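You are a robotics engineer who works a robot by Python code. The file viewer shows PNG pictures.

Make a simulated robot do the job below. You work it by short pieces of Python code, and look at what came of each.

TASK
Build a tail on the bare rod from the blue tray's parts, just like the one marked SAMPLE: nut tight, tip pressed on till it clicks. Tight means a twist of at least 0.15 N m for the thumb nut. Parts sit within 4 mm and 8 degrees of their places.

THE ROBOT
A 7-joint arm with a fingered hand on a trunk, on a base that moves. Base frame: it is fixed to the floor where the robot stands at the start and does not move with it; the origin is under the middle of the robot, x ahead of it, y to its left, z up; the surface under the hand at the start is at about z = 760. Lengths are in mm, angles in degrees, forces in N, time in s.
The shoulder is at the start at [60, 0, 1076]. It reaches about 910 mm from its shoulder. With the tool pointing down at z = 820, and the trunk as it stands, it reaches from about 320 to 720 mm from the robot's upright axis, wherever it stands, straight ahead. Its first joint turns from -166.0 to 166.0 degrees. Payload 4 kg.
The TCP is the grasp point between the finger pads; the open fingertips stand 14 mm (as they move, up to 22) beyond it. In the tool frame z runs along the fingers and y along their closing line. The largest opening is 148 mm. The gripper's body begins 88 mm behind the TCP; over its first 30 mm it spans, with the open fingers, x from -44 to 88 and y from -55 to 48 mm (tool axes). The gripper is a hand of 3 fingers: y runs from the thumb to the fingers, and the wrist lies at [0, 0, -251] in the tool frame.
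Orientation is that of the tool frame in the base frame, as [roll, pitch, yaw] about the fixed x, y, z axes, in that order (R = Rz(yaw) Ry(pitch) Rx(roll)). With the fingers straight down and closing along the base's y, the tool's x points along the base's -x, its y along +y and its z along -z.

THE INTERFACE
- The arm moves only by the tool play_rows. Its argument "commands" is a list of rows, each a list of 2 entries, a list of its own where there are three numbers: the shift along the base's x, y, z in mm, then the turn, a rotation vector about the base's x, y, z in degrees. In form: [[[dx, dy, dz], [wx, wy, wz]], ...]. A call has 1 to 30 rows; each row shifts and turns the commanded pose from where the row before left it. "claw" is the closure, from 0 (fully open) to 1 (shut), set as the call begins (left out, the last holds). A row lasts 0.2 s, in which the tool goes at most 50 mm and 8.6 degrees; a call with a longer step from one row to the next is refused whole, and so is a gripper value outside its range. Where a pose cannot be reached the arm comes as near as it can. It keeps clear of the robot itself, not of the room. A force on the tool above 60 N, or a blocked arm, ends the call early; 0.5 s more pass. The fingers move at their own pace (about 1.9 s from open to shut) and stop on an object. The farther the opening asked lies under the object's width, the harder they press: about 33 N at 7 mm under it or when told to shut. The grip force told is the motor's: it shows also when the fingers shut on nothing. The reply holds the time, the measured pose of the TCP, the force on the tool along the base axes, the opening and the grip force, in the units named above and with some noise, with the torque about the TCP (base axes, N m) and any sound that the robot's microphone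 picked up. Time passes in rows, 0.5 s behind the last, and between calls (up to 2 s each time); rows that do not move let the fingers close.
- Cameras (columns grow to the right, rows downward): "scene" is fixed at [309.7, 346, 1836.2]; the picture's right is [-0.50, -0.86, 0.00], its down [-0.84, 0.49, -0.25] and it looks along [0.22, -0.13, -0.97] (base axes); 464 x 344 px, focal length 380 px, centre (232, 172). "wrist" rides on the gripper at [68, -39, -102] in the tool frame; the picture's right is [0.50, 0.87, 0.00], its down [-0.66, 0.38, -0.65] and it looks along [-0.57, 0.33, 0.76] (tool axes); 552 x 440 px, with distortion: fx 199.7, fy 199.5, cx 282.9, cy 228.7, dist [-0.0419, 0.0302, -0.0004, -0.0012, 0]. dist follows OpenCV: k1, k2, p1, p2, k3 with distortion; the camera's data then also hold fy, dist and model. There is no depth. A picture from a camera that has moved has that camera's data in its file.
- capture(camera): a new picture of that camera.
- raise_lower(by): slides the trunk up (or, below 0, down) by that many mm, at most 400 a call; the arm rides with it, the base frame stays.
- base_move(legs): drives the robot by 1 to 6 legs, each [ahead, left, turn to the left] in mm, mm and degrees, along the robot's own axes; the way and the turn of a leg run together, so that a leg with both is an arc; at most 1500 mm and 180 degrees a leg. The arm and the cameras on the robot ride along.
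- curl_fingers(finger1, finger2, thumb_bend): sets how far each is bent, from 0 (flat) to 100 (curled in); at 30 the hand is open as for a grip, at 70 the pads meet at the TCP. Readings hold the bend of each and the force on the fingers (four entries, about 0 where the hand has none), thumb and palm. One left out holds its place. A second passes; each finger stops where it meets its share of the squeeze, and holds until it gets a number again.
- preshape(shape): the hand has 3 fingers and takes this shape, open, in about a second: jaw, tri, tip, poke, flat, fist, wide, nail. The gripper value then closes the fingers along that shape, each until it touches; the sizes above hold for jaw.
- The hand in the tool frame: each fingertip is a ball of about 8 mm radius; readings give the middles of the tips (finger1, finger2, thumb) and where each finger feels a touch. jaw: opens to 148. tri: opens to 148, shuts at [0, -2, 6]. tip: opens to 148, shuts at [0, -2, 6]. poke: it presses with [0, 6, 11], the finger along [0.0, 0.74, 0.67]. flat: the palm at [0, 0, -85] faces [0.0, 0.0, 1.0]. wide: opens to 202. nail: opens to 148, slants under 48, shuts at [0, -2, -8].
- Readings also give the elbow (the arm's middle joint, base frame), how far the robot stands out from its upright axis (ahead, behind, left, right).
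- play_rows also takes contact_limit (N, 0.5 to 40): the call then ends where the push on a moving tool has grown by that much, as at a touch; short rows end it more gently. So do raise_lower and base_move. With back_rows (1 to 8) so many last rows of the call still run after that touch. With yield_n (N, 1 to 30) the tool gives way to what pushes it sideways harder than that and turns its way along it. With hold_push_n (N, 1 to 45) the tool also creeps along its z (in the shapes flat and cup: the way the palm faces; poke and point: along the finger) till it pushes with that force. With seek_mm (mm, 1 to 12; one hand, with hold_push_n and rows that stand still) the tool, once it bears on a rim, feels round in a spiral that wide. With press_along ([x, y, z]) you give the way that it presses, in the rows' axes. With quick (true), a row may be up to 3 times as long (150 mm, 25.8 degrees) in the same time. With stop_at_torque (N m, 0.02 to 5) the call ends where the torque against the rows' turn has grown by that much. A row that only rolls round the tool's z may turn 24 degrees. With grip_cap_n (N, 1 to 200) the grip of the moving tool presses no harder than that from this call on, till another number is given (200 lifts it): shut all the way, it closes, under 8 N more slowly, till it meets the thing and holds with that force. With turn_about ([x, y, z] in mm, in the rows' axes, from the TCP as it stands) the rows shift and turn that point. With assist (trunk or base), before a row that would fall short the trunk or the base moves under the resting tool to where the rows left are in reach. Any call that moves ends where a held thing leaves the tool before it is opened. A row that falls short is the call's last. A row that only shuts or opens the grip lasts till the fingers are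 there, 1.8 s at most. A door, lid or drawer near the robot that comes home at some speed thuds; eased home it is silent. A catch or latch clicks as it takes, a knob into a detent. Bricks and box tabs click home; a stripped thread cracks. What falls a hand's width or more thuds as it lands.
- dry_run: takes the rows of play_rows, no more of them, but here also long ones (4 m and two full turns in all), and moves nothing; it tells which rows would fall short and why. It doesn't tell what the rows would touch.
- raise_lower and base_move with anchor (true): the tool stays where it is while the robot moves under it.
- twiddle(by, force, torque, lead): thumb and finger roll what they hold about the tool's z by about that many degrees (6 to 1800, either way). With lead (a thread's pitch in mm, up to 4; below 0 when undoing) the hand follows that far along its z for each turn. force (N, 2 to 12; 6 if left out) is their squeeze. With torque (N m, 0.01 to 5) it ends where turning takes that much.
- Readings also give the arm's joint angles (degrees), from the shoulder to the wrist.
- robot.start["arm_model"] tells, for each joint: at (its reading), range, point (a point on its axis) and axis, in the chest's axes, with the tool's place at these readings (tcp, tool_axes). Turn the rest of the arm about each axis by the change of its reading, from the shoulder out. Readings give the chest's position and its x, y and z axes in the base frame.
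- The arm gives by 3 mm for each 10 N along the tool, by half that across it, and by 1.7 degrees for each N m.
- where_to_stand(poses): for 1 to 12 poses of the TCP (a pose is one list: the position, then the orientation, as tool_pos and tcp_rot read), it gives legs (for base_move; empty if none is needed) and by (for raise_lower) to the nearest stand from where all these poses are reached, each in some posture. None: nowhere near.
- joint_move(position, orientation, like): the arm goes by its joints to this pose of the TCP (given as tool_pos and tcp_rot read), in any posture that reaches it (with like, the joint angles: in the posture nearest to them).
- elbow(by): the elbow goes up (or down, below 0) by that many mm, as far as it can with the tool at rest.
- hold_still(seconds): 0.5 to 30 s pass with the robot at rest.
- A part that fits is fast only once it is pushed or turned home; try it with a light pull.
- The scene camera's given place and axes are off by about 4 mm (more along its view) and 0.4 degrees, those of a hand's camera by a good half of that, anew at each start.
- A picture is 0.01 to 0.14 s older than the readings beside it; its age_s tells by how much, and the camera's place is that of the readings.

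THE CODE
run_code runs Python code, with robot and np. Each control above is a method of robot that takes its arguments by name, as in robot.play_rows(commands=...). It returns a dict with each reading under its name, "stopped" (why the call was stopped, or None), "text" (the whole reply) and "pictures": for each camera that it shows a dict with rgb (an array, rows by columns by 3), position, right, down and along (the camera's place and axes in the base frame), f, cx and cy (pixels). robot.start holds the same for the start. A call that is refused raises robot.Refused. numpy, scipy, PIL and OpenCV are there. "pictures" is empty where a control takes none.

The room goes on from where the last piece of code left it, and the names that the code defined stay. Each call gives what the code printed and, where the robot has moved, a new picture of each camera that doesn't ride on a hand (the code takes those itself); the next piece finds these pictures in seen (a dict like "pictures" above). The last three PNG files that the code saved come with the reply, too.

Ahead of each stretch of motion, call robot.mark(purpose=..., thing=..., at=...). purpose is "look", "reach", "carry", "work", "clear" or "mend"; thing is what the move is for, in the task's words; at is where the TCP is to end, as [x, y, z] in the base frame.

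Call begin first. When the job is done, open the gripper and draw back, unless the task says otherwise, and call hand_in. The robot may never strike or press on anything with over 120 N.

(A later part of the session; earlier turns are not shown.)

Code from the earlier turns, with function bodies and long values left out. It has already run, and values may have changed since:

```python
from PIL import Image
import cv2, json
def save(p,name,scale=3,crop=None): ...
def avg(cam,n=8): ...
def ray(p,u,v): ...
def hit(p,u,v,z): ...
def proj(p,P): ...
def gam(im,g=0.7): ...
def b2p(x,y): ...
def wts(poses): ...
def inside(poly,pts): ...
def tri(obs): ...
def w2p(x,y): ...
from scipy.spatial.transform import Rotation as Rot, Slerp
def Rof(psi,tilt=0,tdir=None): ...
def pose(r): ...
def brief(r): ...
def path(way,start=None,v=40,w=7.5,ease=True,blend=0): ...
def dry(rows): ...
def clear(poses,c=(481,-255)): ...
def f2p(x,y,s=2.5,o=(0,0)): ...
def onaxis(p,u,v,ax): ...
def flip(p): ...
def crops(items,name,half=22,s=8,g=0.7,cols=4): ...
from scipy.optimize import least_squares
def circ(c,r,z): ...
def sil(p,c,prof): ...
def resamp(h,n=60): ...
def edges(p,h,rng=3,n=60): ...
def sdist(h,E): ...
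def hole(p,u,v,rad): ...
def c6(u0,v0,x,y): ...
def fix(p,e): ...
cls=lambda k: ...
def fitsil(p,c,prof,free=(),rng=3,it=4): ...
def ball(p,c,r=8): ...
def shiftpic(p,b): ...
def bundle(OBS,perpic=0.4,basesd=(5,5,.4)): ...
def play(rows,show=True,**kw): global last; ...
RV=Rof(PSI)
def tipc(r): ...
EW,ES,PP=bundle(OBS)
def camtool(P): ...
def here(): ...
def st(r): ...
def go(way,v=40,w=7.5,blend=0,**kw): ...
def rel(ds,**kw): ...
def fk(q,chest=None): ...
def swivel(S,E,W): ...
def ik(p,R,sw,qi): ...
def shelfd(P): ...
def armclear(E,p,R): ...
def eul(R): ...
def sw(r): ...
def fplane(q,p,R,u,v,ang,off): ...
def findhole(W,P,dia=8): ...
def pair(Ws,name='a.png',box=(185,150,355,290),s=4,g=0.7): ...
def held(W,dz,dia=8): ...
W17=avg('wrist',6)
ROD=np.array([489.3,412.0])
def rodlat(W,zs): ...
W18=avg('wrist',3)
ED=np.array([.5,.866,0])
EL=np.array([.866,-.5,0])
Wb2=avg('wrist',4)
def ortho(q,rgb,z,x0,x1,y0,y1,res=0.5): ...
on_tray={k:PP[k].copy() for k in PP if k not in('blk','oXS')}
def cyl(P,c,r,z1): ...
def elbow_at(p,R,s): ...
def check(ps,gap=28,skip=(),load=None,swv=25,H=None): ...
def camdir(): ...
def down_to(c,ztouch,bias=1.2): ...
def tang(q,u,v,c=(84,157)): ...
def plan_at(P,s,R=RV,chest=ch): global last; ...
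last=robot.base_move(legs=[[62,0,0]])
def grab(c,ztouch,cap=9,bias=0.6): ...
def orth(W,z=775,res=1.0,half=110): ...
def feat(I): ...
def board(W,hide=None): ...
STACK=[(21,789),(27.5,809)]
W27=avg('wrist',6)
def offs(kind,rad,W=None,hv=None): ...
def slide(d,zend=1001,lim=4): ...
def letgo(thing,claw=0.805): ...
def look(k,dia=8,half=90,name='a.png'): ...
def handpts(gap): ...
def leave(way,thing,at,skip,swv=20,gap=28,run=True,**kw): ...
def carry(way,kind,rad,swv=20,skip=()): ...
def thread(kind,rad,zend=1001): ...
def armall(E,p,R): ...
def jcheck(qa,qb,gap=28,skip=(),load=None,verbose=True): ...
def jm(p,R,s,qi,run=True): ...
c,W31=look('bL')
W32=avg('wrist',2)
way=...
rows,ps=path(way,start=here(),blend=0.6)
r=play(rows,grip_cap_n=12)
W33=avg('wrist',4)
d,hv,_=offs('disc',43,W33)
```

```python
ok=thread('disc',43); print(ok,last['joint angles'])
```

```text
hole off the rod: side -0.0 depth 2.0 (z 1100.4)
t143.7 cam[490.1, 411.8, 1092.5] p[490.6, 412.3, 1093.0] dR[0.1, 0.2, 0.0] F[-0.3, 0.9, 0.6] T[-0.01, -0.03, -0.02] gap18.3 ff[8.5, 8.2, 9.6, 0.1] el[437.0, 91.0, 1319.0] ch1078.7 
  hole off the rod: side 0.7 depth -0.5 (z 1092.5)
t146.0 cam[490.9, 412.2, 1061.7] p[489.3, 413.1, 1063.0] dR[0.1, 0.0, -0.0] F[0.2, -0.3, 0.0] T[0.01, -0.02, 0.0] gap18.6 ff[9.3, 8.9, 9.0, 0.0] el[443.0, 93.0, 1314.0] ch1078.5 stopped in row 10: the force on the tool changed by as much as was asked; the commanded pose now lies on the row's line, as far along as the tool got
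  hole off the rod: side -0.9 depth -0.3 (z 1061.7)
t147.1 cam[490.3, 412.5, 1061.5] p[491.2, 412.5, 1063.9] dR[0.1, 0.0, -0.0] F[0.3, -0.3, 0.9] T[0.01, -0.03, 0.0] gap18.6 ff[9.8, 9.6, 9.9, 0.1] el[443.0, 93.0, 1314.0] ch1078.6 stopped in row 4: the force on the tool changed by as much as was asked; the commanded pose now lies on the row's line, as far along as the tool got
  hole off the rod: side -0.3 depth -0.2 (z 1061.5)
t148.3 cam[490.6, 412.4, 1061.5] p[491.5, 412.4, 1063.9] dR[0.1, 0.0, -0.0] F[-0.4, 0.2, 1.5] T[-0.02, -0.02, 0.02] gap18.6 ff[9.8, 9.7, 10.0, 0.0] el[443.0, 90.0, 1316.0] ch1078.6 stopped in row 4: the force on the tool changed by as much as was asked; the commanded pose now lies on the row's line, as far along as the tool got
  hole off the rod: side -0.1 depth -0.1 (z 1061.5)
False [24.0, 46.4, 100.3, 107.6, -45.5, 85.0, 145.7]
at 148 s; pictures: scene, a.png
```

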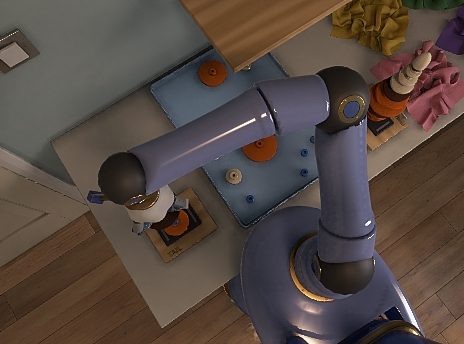

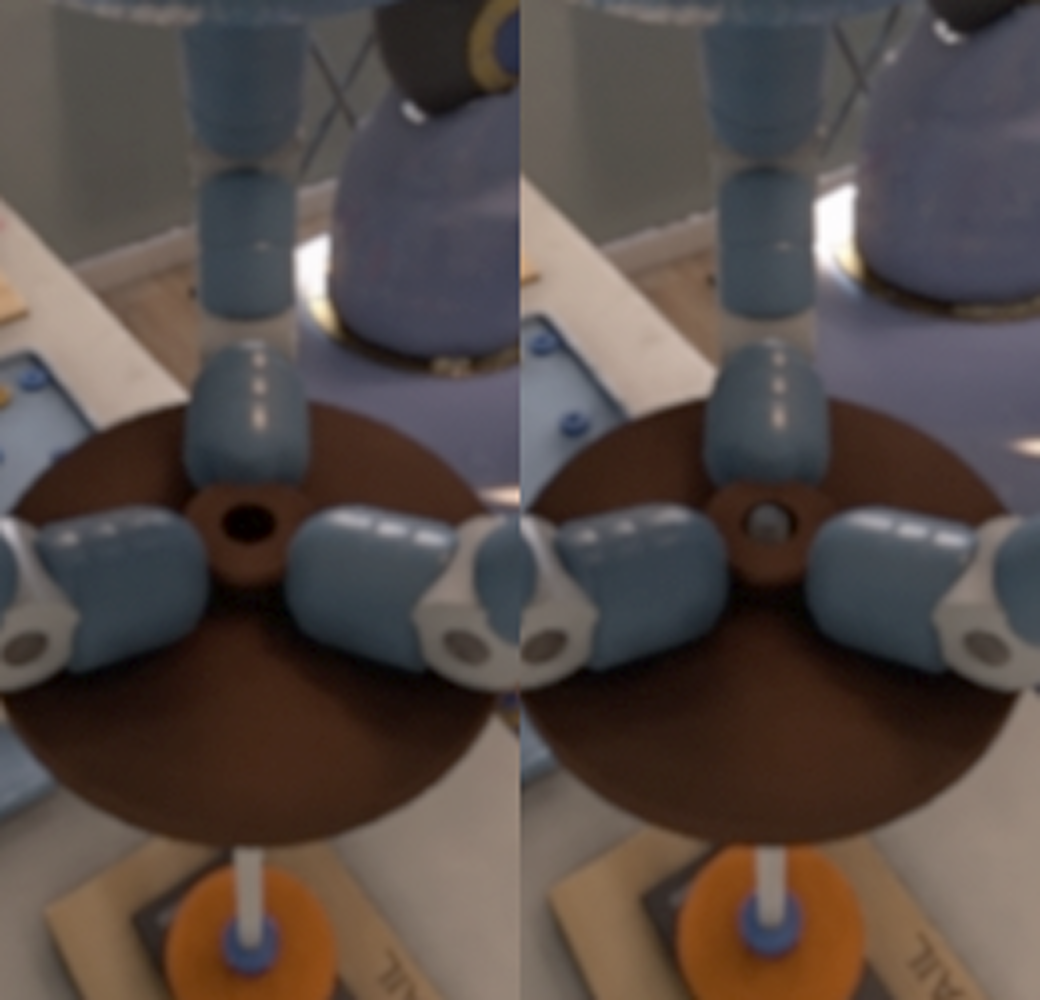

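```python
W34=avg('wrist',12)
def zoomhole(Ws,name='a.png',dz=10.4):
    T=[]
    for W in Ws:
        u,v=proj(fix(W,EW),camtool(W)[0]+[-0.8,0.8,dz])[0]; u,v=int(551-u),int(439-v)
        T.append(cv2.resize(gam(flip(W),0.55)[v-14:v+16,u-15:u+15],None,fx=16,fy=16,interpolation=cv2.INTER_CUBIC))
    Image.fromarray(np.hstack(T)).save(name)
zoomhole([W18,W33,W34])
p,R=camtool(W34); q=fix(W34,EW)
def disc_fit(W,rad):
    p,R=camtool(W); q=fix(W,EW)
    def hh(x):
        M=Rot.from_rotvec(np.radians([x[3],x[4],0])).as_matrix(); c=p+x[:3]
        Q=np.vstack([proj(q,c+circ((0,0),r_,z)@M.T) for r_,z in((rad-2,-8),(rad,-10),(rad,-18),(rad-2,-20))]); return Q[cv2.convexHull(Q.astype(np.float32),returnPoints=False).ravel()]
    x=np.array([-.5,.5,10.4,0,0.])
    for i in range(3):
        E=edges(W,hh(x),3 if i<1 else 1.5,90); s=least_squares(lambda x:np.r_[sdist(hh(x),E),(x[2]-10.4)/2,x[3:]/5],x,loss='cauchy',f_scale=.3,diff_step=None); x=s.x
    return x.round(2)
print(disc_fit(W33,43),disc_fit(W34,43),disc_fit(W27,35.5),disc_fit(W17,27.5))
```

```text
[-1.53  0.46 11.23  1.73 -0.8 ] [-1.72  0.62 11.79  0.91 -1.64] [-0.94 -0.16 10.66  0.96  0.75] [ 0.09  0.97 10.21  1.57  2.59]
at 148 s; pictures: a.png
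```

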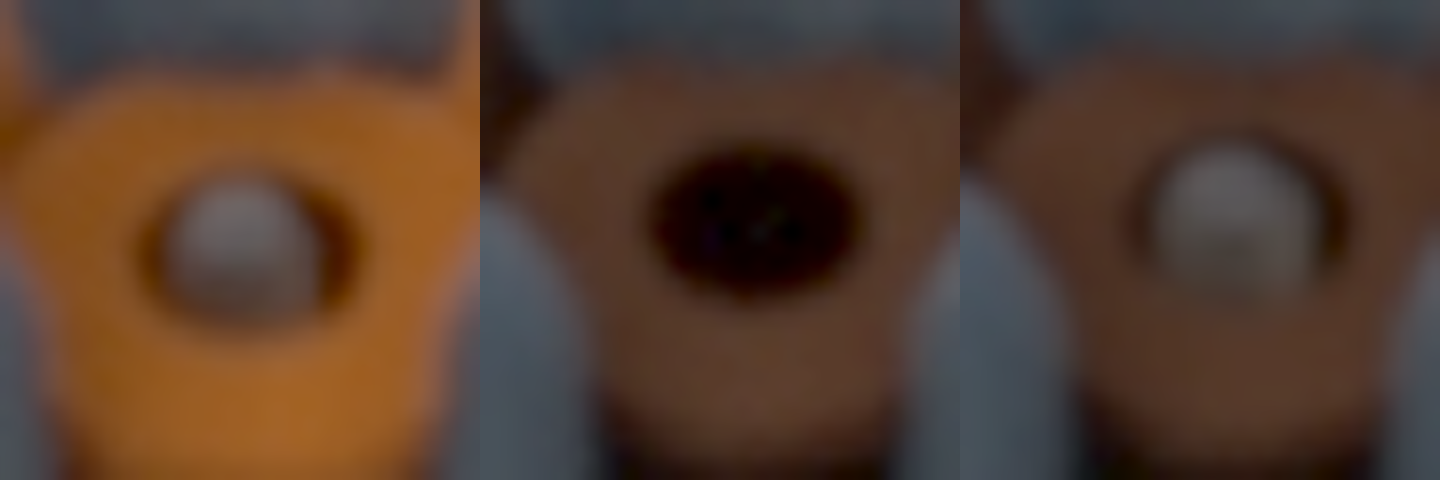

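```python
r=slide(-1.0*ED+0.1*EL); d,_,W=offs('disc',43,hv=hv); pair([W],box=(185,80,355,330),s=4)
```

```text
t151.5 cam[491.3, 411.7, 1003.5] p[490.6, 412.0, 1002.5] dR[-0.1, 0.1, -0.0] F[0.7, -0.8, -0.2] T[0.02, -0.03, -0.01] gap18.5 ff[9.0, 8.7, 8.7, 0.0] el[454.0, 92.0, 1307.0] ch1078.7 
  hole off the rod: side 0.0 depth -0.1 (z 1003.5)
at 151 s; pictures: scene, a.png
```

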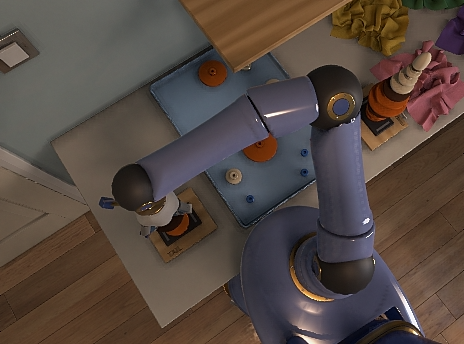

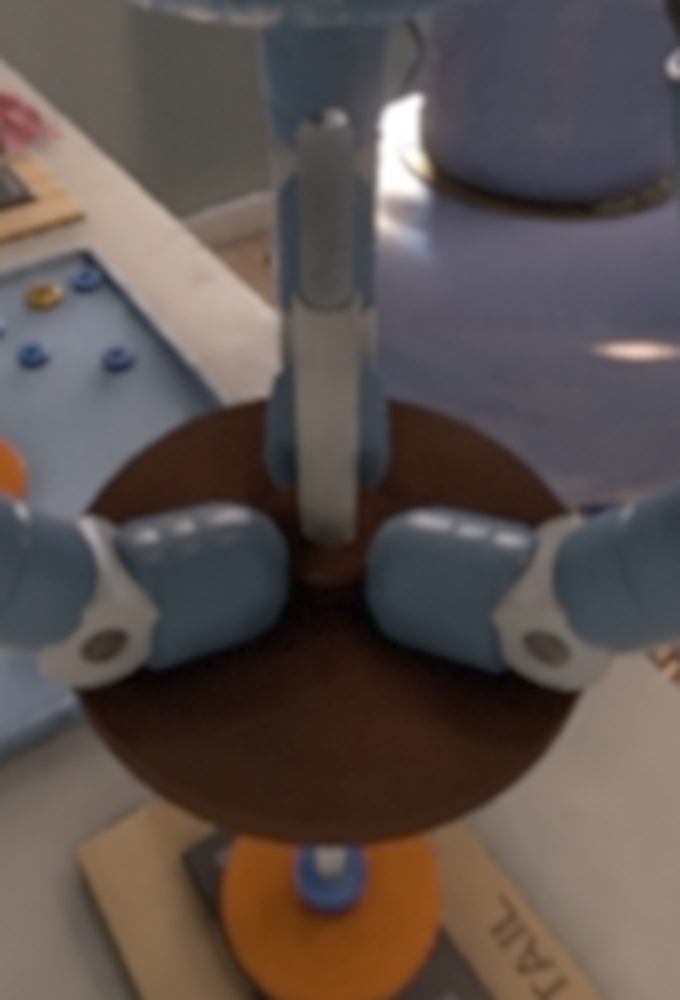

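```python
Wl=letgo('large brown disc'); pair([Wl],'b.png',box=(205,200,335,380),s=4); STACK.append((43,869))
def thread(kind,rad,zend=1001,box=(195,80,345,330)):
    zs=1062.5 if kind=='disc' else 1052
    d,hv,W=offs(kind,rad); pics=[W]
    if np.linalg.norm(d)>1.3:
        rel([(d[0],d[1],-3),(0,0,-3)]); d,_,W=offs(kind,rad,hv=hv)
    r=slide(d-0.3*ED,zend,lim=3.5); d,_,W=offs(kind,rad,hv=hv)
    for i in range(2):
        if not r['stopped'] or here()[0][2]<zend+4: break
        d=d-0.3*ED
        if np.linalg.norm(d)<0.6 or i:
            rel(np.diff(np.array([0*d,d,d-0.9*ED,d-0.2*ED,d+0.7*ED,d]),axis=0),hold_push_n=3); d=0*d
        r=slide(d*1.2,zend); d,_,W=offs(kind,rad,hv=hv)
    pics.append(W); pair(pics,box=box,s=4); return here()[0][2]<zend+4
c=PP['s4']
leave([([505,340,1095],RV),([510,60,850],RV),([c[0],c[1]+3,805],RV),([c[0],c[1],787],RV)],'blue spacer',[c[0],c[1],765],('s4',),swv=-55)
print(armall(last['elbow'],*here()),check([(np.array([c[0],c[1],z]),RV) for z in(787,764)],skip=('s4',),swv=-55))
c,W=look('s4')
```

```text
t152.8 cam[491.5, 411.8, 1003.6] p[490.7, 412.1, 1002.7] dR[-0.0, 0.1, -0.0] F[0.3, -0.7, -0.8] T[0.01, 0.0, -0.01] gap28.5 ff[0.0, 0.0, 0.0, 0.1] el[454.0, 92.0, 1307.0] ch1078.7 mean force: [0.09, -0.19, -0.07] | heard: thud
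18 {'rod': 9, 'nut': 22, 's3': 28, 's5': 25}
t156.8 cam[485.9, -5.6, 785.6] p[485.8, -5.6, 785.6] dR[0.2, 0.1, 0.1] F[0.0, 0.1, -0.1] T[-0.01, 0.01, 0.05] gap28.5 ff[0.0, 0.0, 0.0, 0.0] el[228.0, -178.0, 1132.0] ch1076.8 
swivel -75 shelf 142.0
{'shelf': np.float64(142.0), 'sample': 130, 'rod': 317} {'nut': 6, 's3': 21, 's5': 10, 's6': 29}
s4 [485.2  -7.6 774.6] hand [485.9  -5.6 785.6]
at 157 s; pictures: scene, b.png, a.png
```

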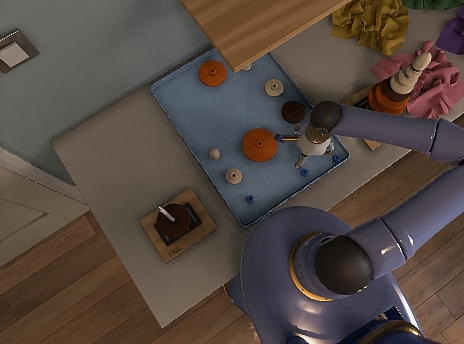

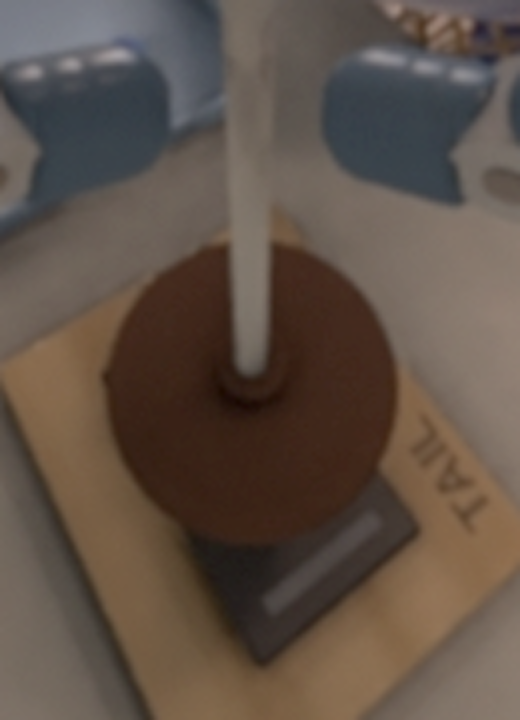

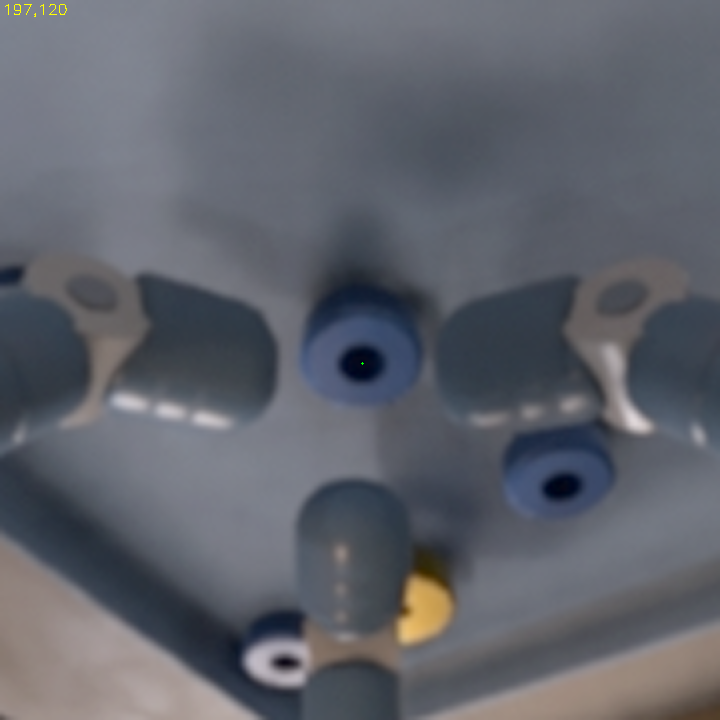

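```python
r=grab(c,764); del on_tray['s4']; p,_=here()
robot.mark(purpose='carry',thing='blue spacer',at=[489,411,1000])
r=rel([(0,0,6),(0,0,10),(0,2,14)]); assert 16<r['finger_gap']<22 and min(r['finger forces'][i] for i in(0,1,4))>3
carry([([500,60,870],RV),([505,330,1095],RV)],'sp',11,swv=-70); print(sw(last),last['joint angles'])
ok=thread('sp',11); print(ok)
```

```text
t158.8 cam[484.3, -8.8, 763.3] p[484.1, -8.7, 763.4] dR[0.1, -0.0, 0.0] F[0.6, 0.5, 1.5] T[0.01, -0.03, 0.04] gap29.2 ff[1.4, 0.0, 0.1, 0.1] el[227.0, -177.0, 1120.0] ch1076.8 stopped in row 7: the force on the tool changed by as much as was asked; the commanded pose now lies on the row's line, as far along as the tool got
t159.9 cam[484.2, -8.6, 763.1] p[484.1, -8.5, 763.2] dR[0.1, -0.0, 0.0] F[0.7, 0.5, 0.2] T[0.0, -0.04, 0.0] gap18.7 ff[6.7, 5.4, 5.6, 0.1] el[233.0, -178.0, 1121.0] ch1076.7 mean force: [-0.28, 0.04, 2.88]
(array([ 0.25      , -0.55080321, -8.8       ]), np.float64(16.362112809319886)) [[9.5, 5.2, -8.2], [-8.9, 4.6, -9.5], [1.3, -10.8, -8.7]]
t161.0 cam[479.6, -6.8, 794.5] p[481.5, -5.5, 793.1] dR[0.1, 0.1, -0.1] F[-0.3, -0.7, 0.1] T[0.02, 0.01, 0.03] gap18.1 ff[7.1, 6.5, 6.6, 0.0] el[223.0, -175.0, 1145.0] ch1076.8 
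16 {'rod': 12, 'nut': 30, 's3': 37, 's5': 30}
t164.6 cam[492.8, 411.0, 1084.7] p[493.9, 412.8, 1085.3] dR[-0.1, 0.2, -0.1] F[-0.7, 0.0, -0.4] T[0.01, -0.01, 0.0] gap18.1 ff[9.1, 7.7, 8.7, 0.1] el[420.0, 94.0, 1333.0] ch1076.5 
-52 [25.4, 41.2, 99.5, 104.1, -40.5, 85.6, 141.0]
  hole off the rod: side 3.6 depth 1.7 (z 1084.7)
t165.3 cam[490.4, 412.4, 1079.4] p[490.1, 412.6, 1079.1] dR[-0.1, 0.1, 0.0] F[0.4, -0.4, 0.1] T[-0.01, -0.04, 0.01] gap18.0 ff[10.6, 7.8, 9.8, 0.0] el[420.0, 94.0, 1333.0] ch1076.5 
  hole off the rod: side -0.7 depth 1.6 (z 1079.4)
t167.6 cam[488.9, 410.4, 1051.1] p[489.6, 410.7, 1049.7] dR[0.1, 0.0, 0.0] F[0.3, 0.4, -0.2] T[0.0, 0.0, 0.01] gap17.6 ff[9.6, 9.0, 9.0, 0.0] el[423.0, 91.0, 1330.0] ch1076.5 stopped in row 10: the force on the tool changed by as much as was asked; the commanded pose now lies on the row's line, as far along as the tool got
  hole off the rod: side 0.3 depth -1.4 (z 1051.1)
t170.4 cam[489.3, 410.4, 999.9] p[490.2, 412.2, 999.4] dR[-0.0, 0.1, 0.0] F[-0.3, -0.6, 0.1] T[-0.02, 0.0, -0.01] gap17.6 ff[9.5, 9.4, 8.8, 0.0] el[433.0, 100.0, 1325.0] ch1076.5 
  hole off the rod: side 0.5 depth 0.1 (z 999.9)
True
at 170 s; pictures: scene, a.png
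```

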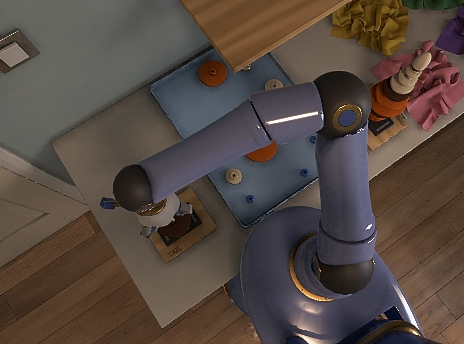

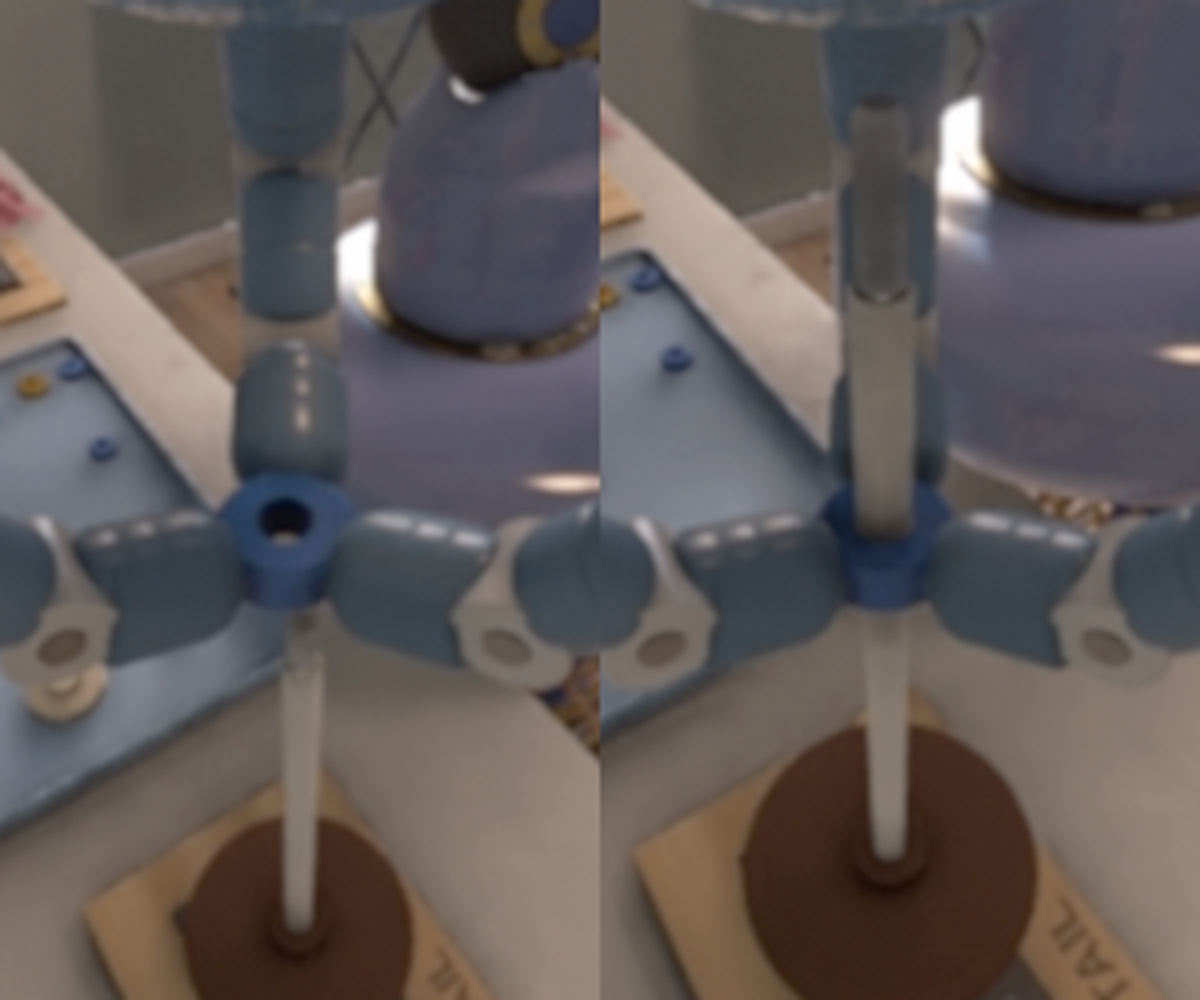

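```python
Wl=letgo('blue spacer'); pair([Wl],'b.png',box=(205,200,335,380),s=4); STACK.append((11,879))
c=PP['oL']
leave([([510,345,1095],RV),([555,130,860],RV),([c[0],c[1]+3,812],RV),([c[0],c[1],797],RV)],'largest orange disc',[c[0],c[1],776],('oL',),swv=-60)
c,W=look('oL',half=110)
```

```text
t171.7 cam[489.4, 410.5, 1000.2] p[490.3, 412.3, 999.7] dR[0.0, 0.1, 0.0] F[0.6, -0.2, 0.6] T[-0.04, -0.01, 0.02] gap28.3 ff[0.0, 0.0, 0.0, 0.0] el[429.0, 99.0, 1322.0] ch1076.5 mean force: [-0.15, 0.03, -0.12] | heard: thud
16 {'rod': 9}
t175.4 cam[572.1, 96.8, 796.4] p[571.8, 96.3, 797.0] dR[0.1, 0.1, -0.0] F[0.5, -0.4, 0.1] T[0.0, 0.01, -0.02] gap28.4 ff[0.0, 0.1, 0.0, 0.1] el[370.0, -121.0, 1185.0] ch1076.4 
swivel -63 shelf 52.0
oL [571.3  95.2 783.9] hand [572.1  96.8 796.4]
at 175 s; pictures: scene, b.png, a.png
```

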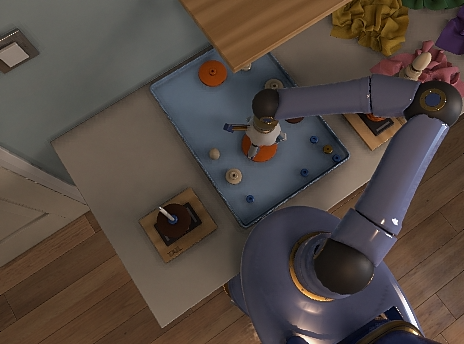

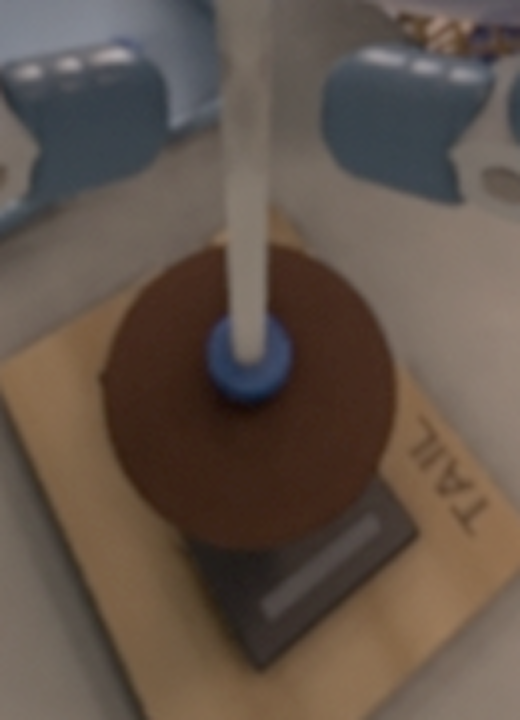

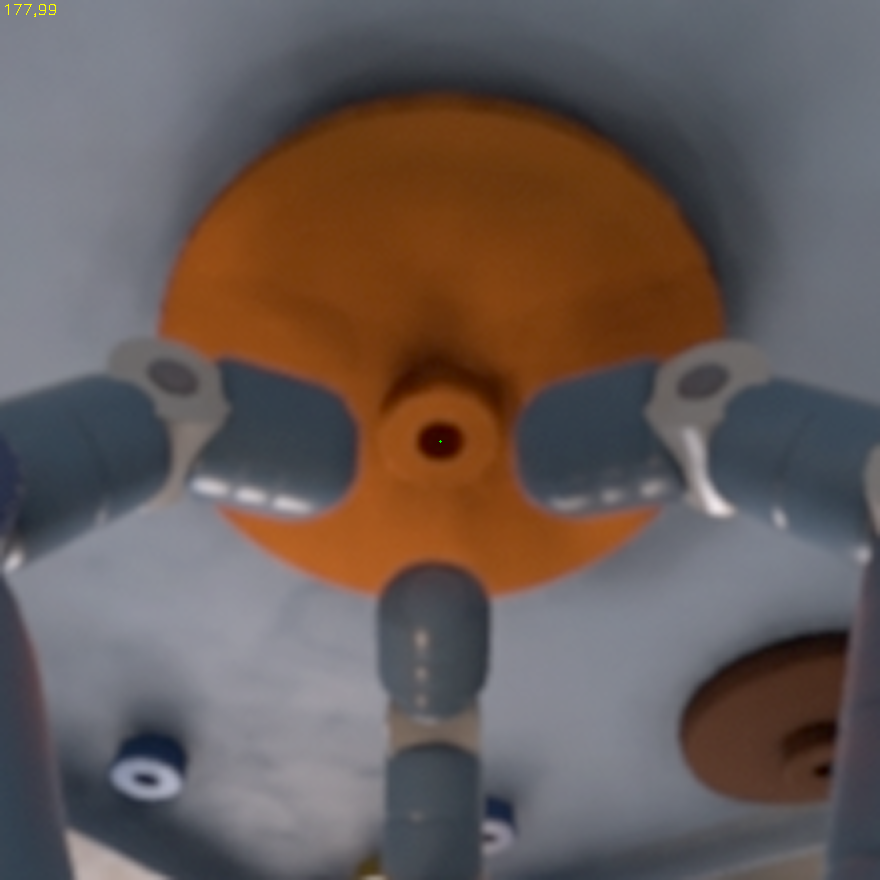

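```python
def lift(thing,ds=((0,0,6),(0,0,10),(0,2,14)),at=(489,411,1000)):
    robot.mark(purpose='carry',thing=thing,at=list(at)); r=rel(ds)
    assert 16<r['finger_gap']<50 and min(r['finger forces'][i] for i in(0,1,4))>3 and not r['stopped']
r=grab(c,775.5,cap=10); del on_tray['oL']
lift('largest orange disc',((0,0,6),(-1,0,10),(-4,2,14)))
carry([([545,130,880],RV),([510,315,1108],RV)],'disc',51,swv=-60)
W35=avg('wrist',4); d,hv,_=offs('disc',51,W35); print(hv,RV@tipc(last)[0],board(W35,51),disc_fit(W35,51)); pair([W35],box=(155,150,385,390),s=4)
```

```text
t177.4 cam[572.5, 92.7, 775.9] p[572.0, 91.5, 776.1] dR[0.0, 0.1, -0.0] F[-0.6, -0.2, 2.7] T[0.0, -0.03, -0.03] gap28.9 ff[1.2, 0.1, 0.0, 0.0] el[376.0, -122.0, 1175.0] ch1076.3 stopped in row 8: the force on the tool changed by as much as was asked; the commanded pose now lies on the row's line, as far along as the tool got
t178.8 cam[572.0, 92.1, 775.2] p[571.2, 93.2, 775.6] dR[0.1, 0.1, 0.0] F[-0.5, 0.7, 0.6] T[0.02, -0.03, -0.02] gap18.9 ff[6.6, 6.0, 5.6, 0.1] el[376.0, -122.0, 1175.0] ch1076.3 mean force: [-0.18, -0.11, 0.76]
(array([ 2.45784746, -2.23212396, -9.06666667]), np.float64(16.74936930909644)) [[10.4, 6.9, -7.8], [-6.3, 5.3, -6.8], [2.2, -12.0, -7.1]]
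t179.8 cam[566.1, 94.0, 804.8] p[567.3, 95.4, 804.3] dR[0.0, -0.0, 0.0] F[0.3, -0.8, -0.2] T[-0.01, 0.03, 0.01] gap18.5 ff[5.7, 4.4, 4.2, 0.1] el[367.0, -118.0, 1194.0] ch1076.4 
14 {'rod': 10}
t183.1 cam[489.5, 413.1, 1096.1] p[490.5, 414.9, 1096.5] dR[-0.2, 0.1, -0.0] F[-0.9, 0.6, -0.5] T[-0.02, -0.02, -0.01] gap17.6 ff[9.7, 8.8, 7.0, 0.1] el[393.0, 105.0, 1354.0] ch1076.8 
  hole off the rod: side 0.1 depth 4.1 (z 1096.1)
[ 1.05427973  2.38755685 10.4       ] [2.11943495 2.9556645  9.        ] (np.float64(0.23), np.float64(-0.94), 7577) [ 1.1   2.37 10.66  0.86 -0.28]
at 183 s; pictures: scene, a.png
```

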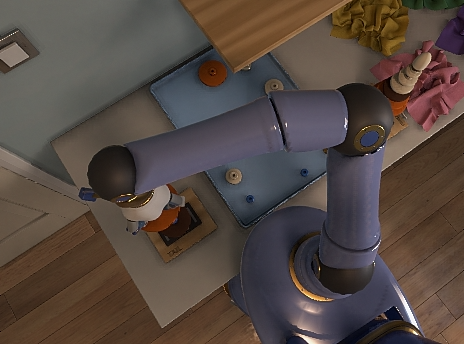

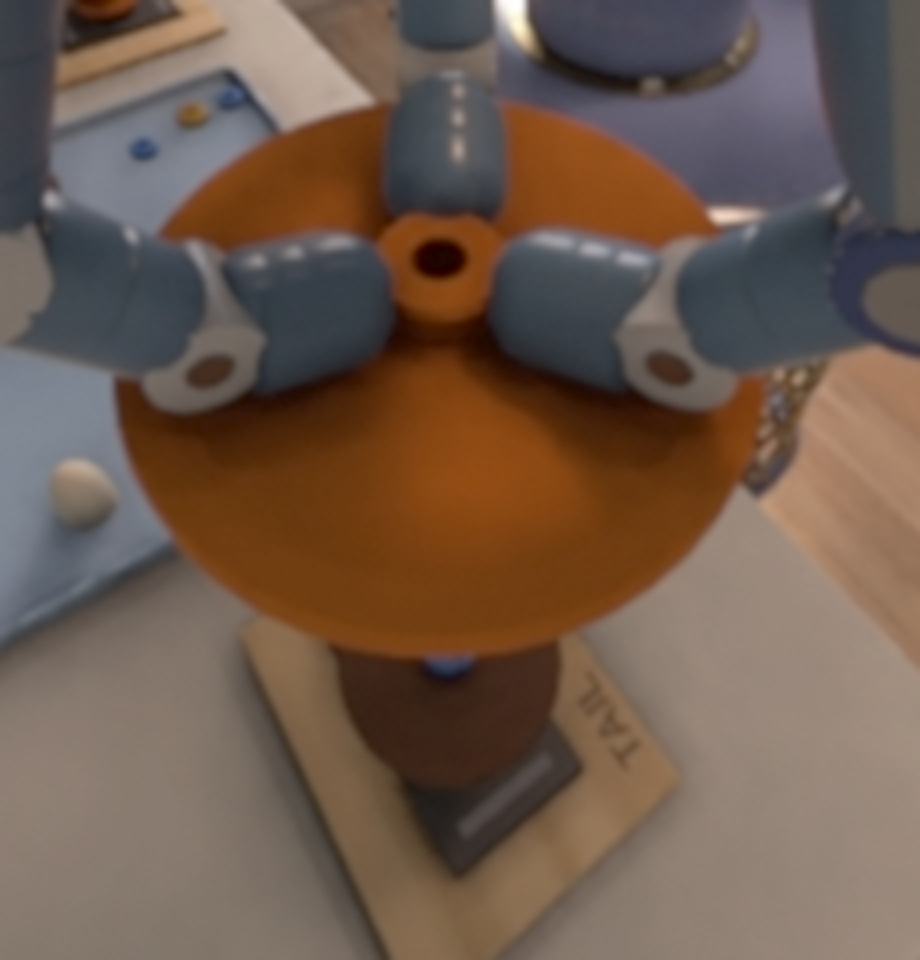

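```python
ok=thread('disc',51); print(ok)
```

```text
hole off the rod: side 0.1 depth 4.1 (z 1096.1)
t183.8 cam[487.9, 409.0, 1089.8] p[488.1, 409.0, 1090.3] dR[0.0, 0.0, 0.0] F[-0.3, -0.3, -0.2] T[0.0, 0.0, 0.03] gap17.6 ff[8.3, 6.5, 5.1, 0.0] el[393.0, 100.0, 1353.0] ch1076.8 
  hole off the rod: side 0.7 depth 0.0 (z 1089.8)
t188.3 cam[488.8, 408.3, 1002.3] p[488.4, 408.8, 1002.0] dR[-0.0, 0.1, 0.0] F[0.6, 0.3, -0.4] T[-0.01, 0.01, -0.01] gap17.6 ff[7.3, 6.2, 5.5, 0.1] el[410.0, 106.0, 1346.0] ch1076.8 
  hole off the rod: side 0.8 depth -1.1 (z 1002.3)
True
at 188 s; pictures: scene, a.png
```

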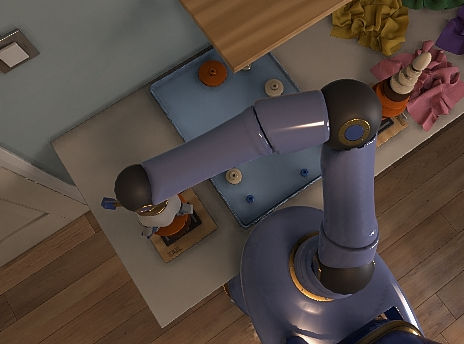

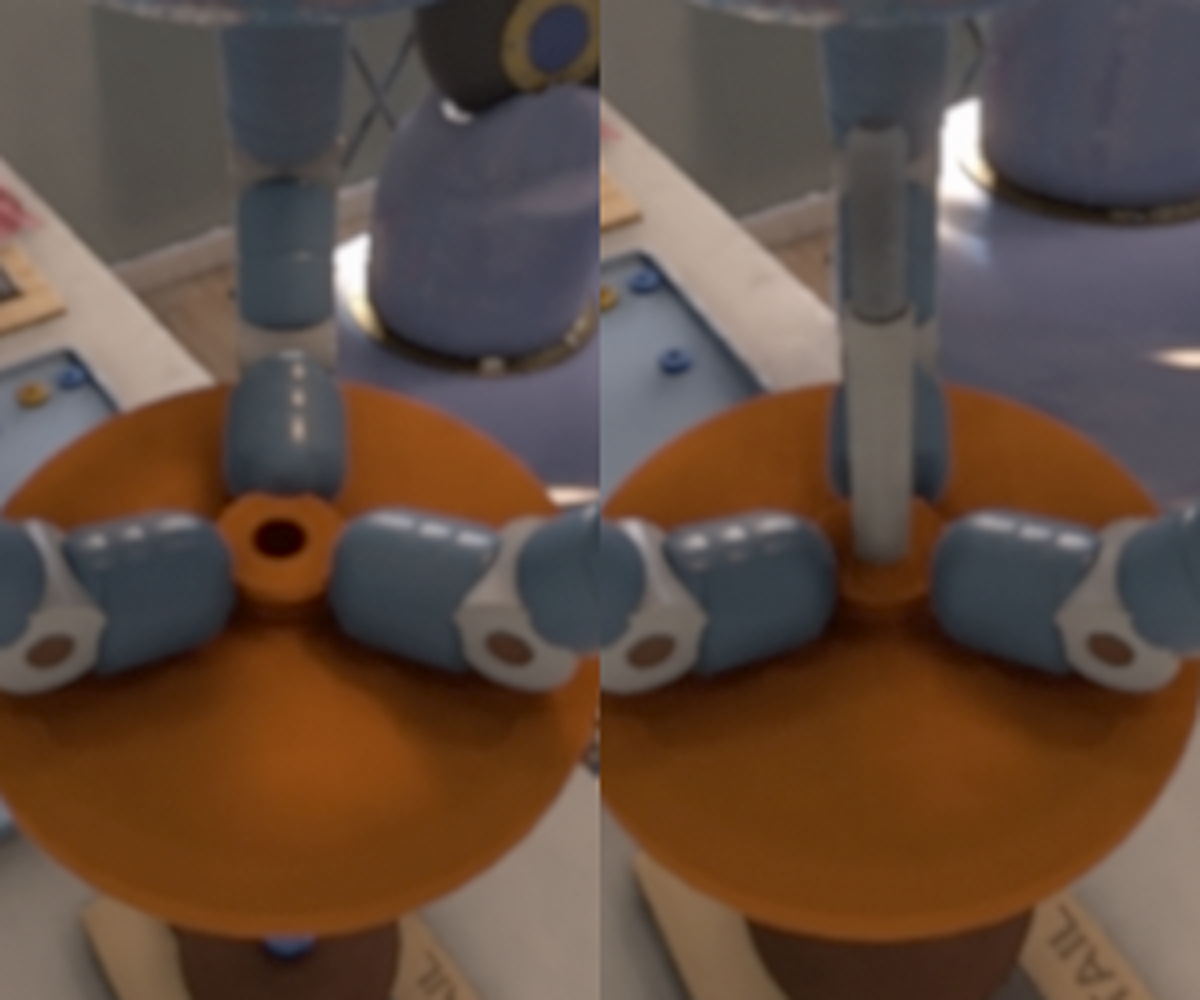

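```python
Wl=letgo('largest orange disc'); pair([Wl],'b.png',box=(185,190,355,390),s=4); STACK.append((51,899))
c=PP['s3']
leave([([505,335,1095],RV),([515,20,850],RV),([c[0],c[1]+3,805],RV),([c[0],c[1],787],RV)],'blue spacer',[c[0],c[1],765],('s3',),swv=-60)
print(armall(last['elbow'],*here()),check([(np.array([c[0],c[1],z]),RV) for z in(787,764)],skip=('s3',),swv=-55))
c,W=look('s3')
```

```text
t189.6 cam[488.9, 408.7, 1002.4] p[488.5, 409.1, 1002.1] dR[-0.0, 0.1, 0.0] F[0.1, -0.4, 0.2] T[-0.03, 0.02, 0.0] gap28.1 ff[0.0, 0.0, 0.0, 0.1] el[410.0, 106.0, 1346.0] ch1076.8 mean force: [-0.12, 0.18, -0.19]
19 {'rod': 7, 'bS': 29, 'nut': 20}
t193.9 cam[503.9, -56.4, 783.6] p[504.9, -54.7, 784.9] dR[0.2, 0.1, 0.1] F[0.7, -0.2, 0.6] T[-0.02, -0.03, 0.0] gap28.2 ff[0.0, 0.0, 0.1, 0.1] el[232.0, -168.0, 1175.0] ch1074.0 
swivel -64 shelf 129.0
{'shelf': np.float64(129.0), 'sample': 102, 'rod': 314} {'bS': 16, 'nut': 9, 's5': 39}
s3 [504.5 -53.2 774.6] hand [503.9 -56.4 783.6]
at 194 s; pictures: scene, b.png, a.png
```

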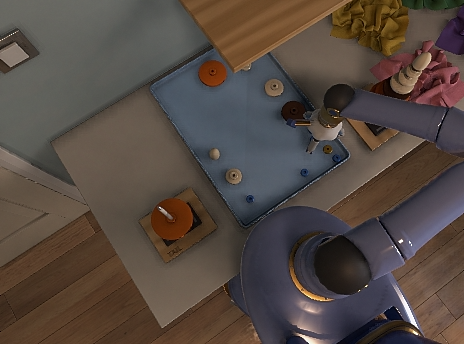

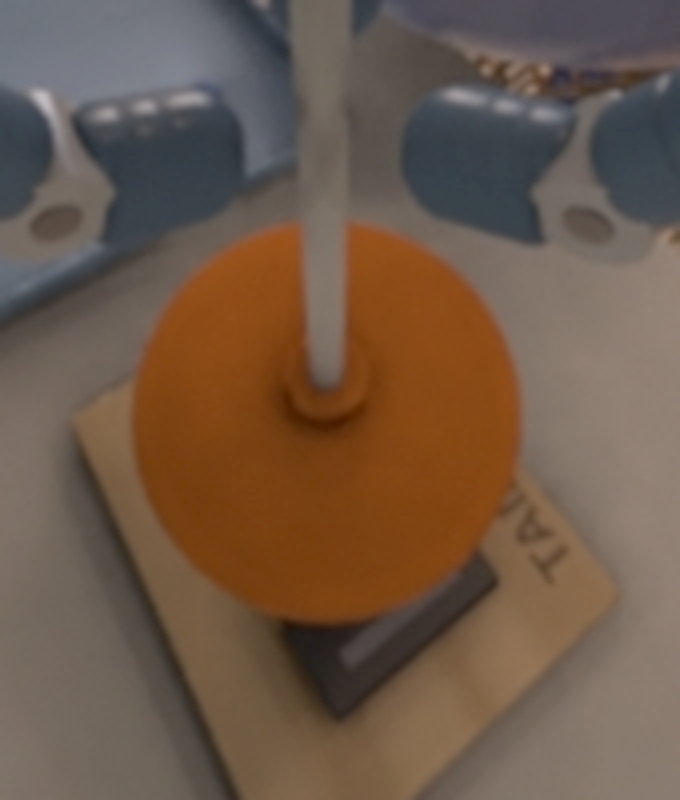

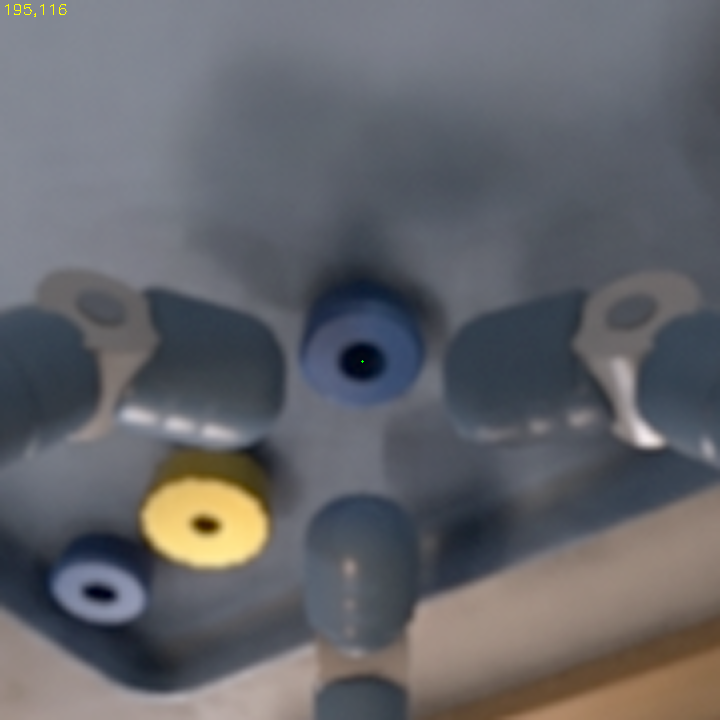

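```python
def stackz(W,rad,z0):
    q=fix(W,EW); b=board(W,0); ax=ROD+(b[0]-.95)*EL[:2]+(b[1]+.3)*ED[:2]
    f=lambda x:sil(q,ax+x[2]*EL[:2],[(x[1]-2,x[0]-8),(x[1],x[0]-10),(x[1],x[0]-18),(x[1]-2,x[0]-20)]); x=np.array([z0,rad,0.])
    for rng in(5,3,1.5):
        E=edges(W,f(x),rng,90); x=least_squares(lambda x:sdist(f(x),E),x,loss='cauchy',f_scale=.3).x
    return x.round(1)
print('hub top, radius',stackz(Wl,51,899),stackz(Wb2,27.5,809))
W36=W
r=grab(c,764); del on_tray['s3']; lift('blue spacer')
carry([([510,20,870],RV),([505,330,1095],RV)],'sp',11,swv=-60)
ok=thread('sp',11); print(ok)
```

```text
hub top, radius [9.032e+02 5.110e+01 2.000e-01] [819.1  27.6   0. ]
t196.1 cam[504.3, -47.5, 762.4] p[505.1, -47.0, 763.9] dR[0.0, 0.1, -0.0] F[0.3, -0.1, 1.0] T[-0.04, -0.03, 0.0] gap28.5 ff[0.0, 0.7, 0.3, 0.0] el[240.0, -171.0, 1167.0] ch1074.0 stopped in row 8: the force on the tool changed by as much as was asked; the commanded pose now lies on the row's line, as far along as the tool got
t197.9 cam[504.1, -47.8, 762.3] p[504.9, -47.3, 763.7] dR[0.0, 0.1, -0.0] F[0.2, -0.2, 0.6] T[-0.04, -0.02, 0.0] gap12.2 ff[5.5, 5.8, 2.5, 0.1] el[240.0, -171.0, 1167.0] ch1074.0 mean force: [0.07, 0.22, 1.21]
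(array([ -0.11458725,  11.57983274, -10.06666667]), np.float64(17.18021487657299)) [[10.5, 10.1, -2.9], [-9.8, 10.5, -3.3], [0.1, 1.2, -8.5]]
t198.9 cam[505.5, -46.8, 792.4] p[504.2, -45.0, 792.3] dR[-0.0, -0.1, -0.0] F[-0.2, 0.3, -0.1] T[0.0, -0.03, 0.01] gap10.8 ff[5.8, 6.0, 1.5, 0.0] el[236.0, -164.0, 1187.0] ch1074.0 
Traceback (most recent call last):
  File "code79", line 10, in <module>
    r=grab(c,764); del on_tray['s3']; lift('blue spacer')
                                      ~~~~^^^^^^^^^^^^^^^
  File "code76", line 4, in lift
    assert 16<r['finger_gap']<50 and min(r['finger forces'][i] for i in(0,1,4))>3 and not r['stopped']
           ^^^^^^^^^^^^^^^^^^^^^^^^^^^^^^^^^^^^^^^^^^^^^^^^^^^^^^^^^^^^^^^^^^^^^^^^^^^^^^^^^^^^^^^^^^^
AssertionError
at 199 s; pictures: scene
```

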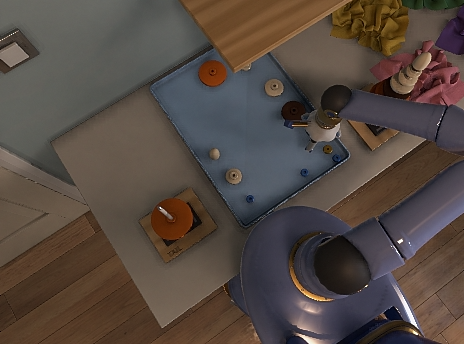

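```python
W37=avg('wrist',6); pair([W37],box=(175,130,365,300),s=6); print(last['text'])
```

```text
t: 198.9
tool_pos: [504.2, -45.0, 792.3]
tcp_rot: [-180.0, 0.0, 29.9]
ft_force: [-0.2, 0.3, -0.1]
wrist_torque: [0.0, -0.03, 0.01]
finger_gap: 10.8
gripper_force: 9.0
shape: nail
bend: [71.0, 71.0, 86.0]
finger forces: [5.8, 6.0, 0.0, 0.0, 1.5, 0.0]
fingertips: [[15.8, 7.7, -8.7], [-15.1, 6.6, -9.5], [0.0, -4.4, -11.5]]
touch: [[10.5, 10.1, -5.1], [-10.2, 7.8, -9.1], [-2.6, 2.6, -8.0]]
joint angles: [91.1, 68.6, 71.7, 127.1, -82.6, 63.1, 90.7]
elbow: [236.3, -164.1, 1187.0]
joints allow a turn about the tool's z of: [80.0, -260.0]
trunk travel left (down, up): [-510.0, 80.0]
robot x, y, heading: [145.7, 156.1, 0.1]
stands out: [428.0, 323.0, 326.0, 396.0]
chest position: [146.9, 155.5, 1074.0]
chest axes: [[1.0, -0.0006, 0.0], [0.0006, 1.0, 0.0001], [0.0, -0.0001, 1.0]]
at 199 s; pictures: a.png
```

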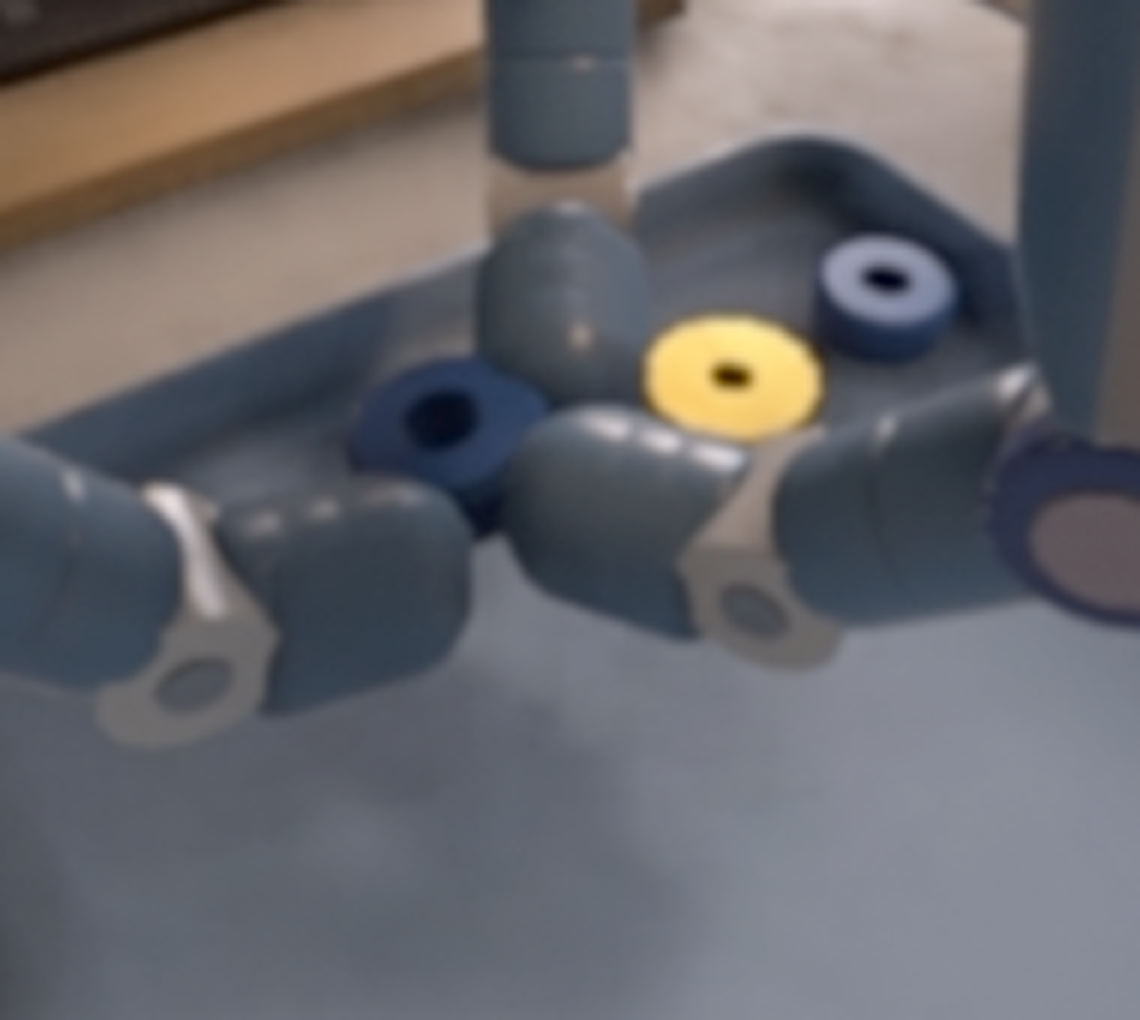

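```python
robot.mark(purpose='mend',thing='blue spacer',at=[510,-57,764])
r=rel([(-1,1,-8),(-1,1,-8),(0,0,-6)]+[(0,0,-3)]*5,contact_limit=2.5)
r=rel([(0,0,0),(0,0,1.5)],claw=0.76)
W38=avg('wrist',4); p,R=camtool(W38); c,uv=findhole(W38,np.r_[(p+R@[0,12.5,0])[:2],p[2]+10.5]); print(c,p); crops([(W38,*uv,[uv])],'a.png',half=70,s=6,cols=1)
```

```text
t201.2 cam[503.1, -43.0, 761.9] p[503.4, -43.2, 762.7] dR[0.1, 0.1, -0.0] F[-1.1, -0.2, 2.9] T[0.0, 0.01, 0.0] gap3.7 ff[0.1, 0.0, 0.0, 0.1] el[248.0, -168.0, 1168.0] ch1073.8 stopped in row 8: the held thing left the tool; the commanded pose is now the measured one
t203.3 cam[502.6, -43.0, 763.3] p[502.5, -42.8, 762.9] dR[0.1, 0.0, -0.0] F[0.8, 0.9, 4.9] T[0.04, 0.02, 0.02] gap34.9 ff[0.9, 0.7, 2.5, 0.0] el[246.0, -166.0, 1169.0] ch1073.8 
[497.42432334 -59.92477751 773.82668138] [502.55380674 -43.0232344  763.32668138]
at 203 s; pictures: scene, a.png
```

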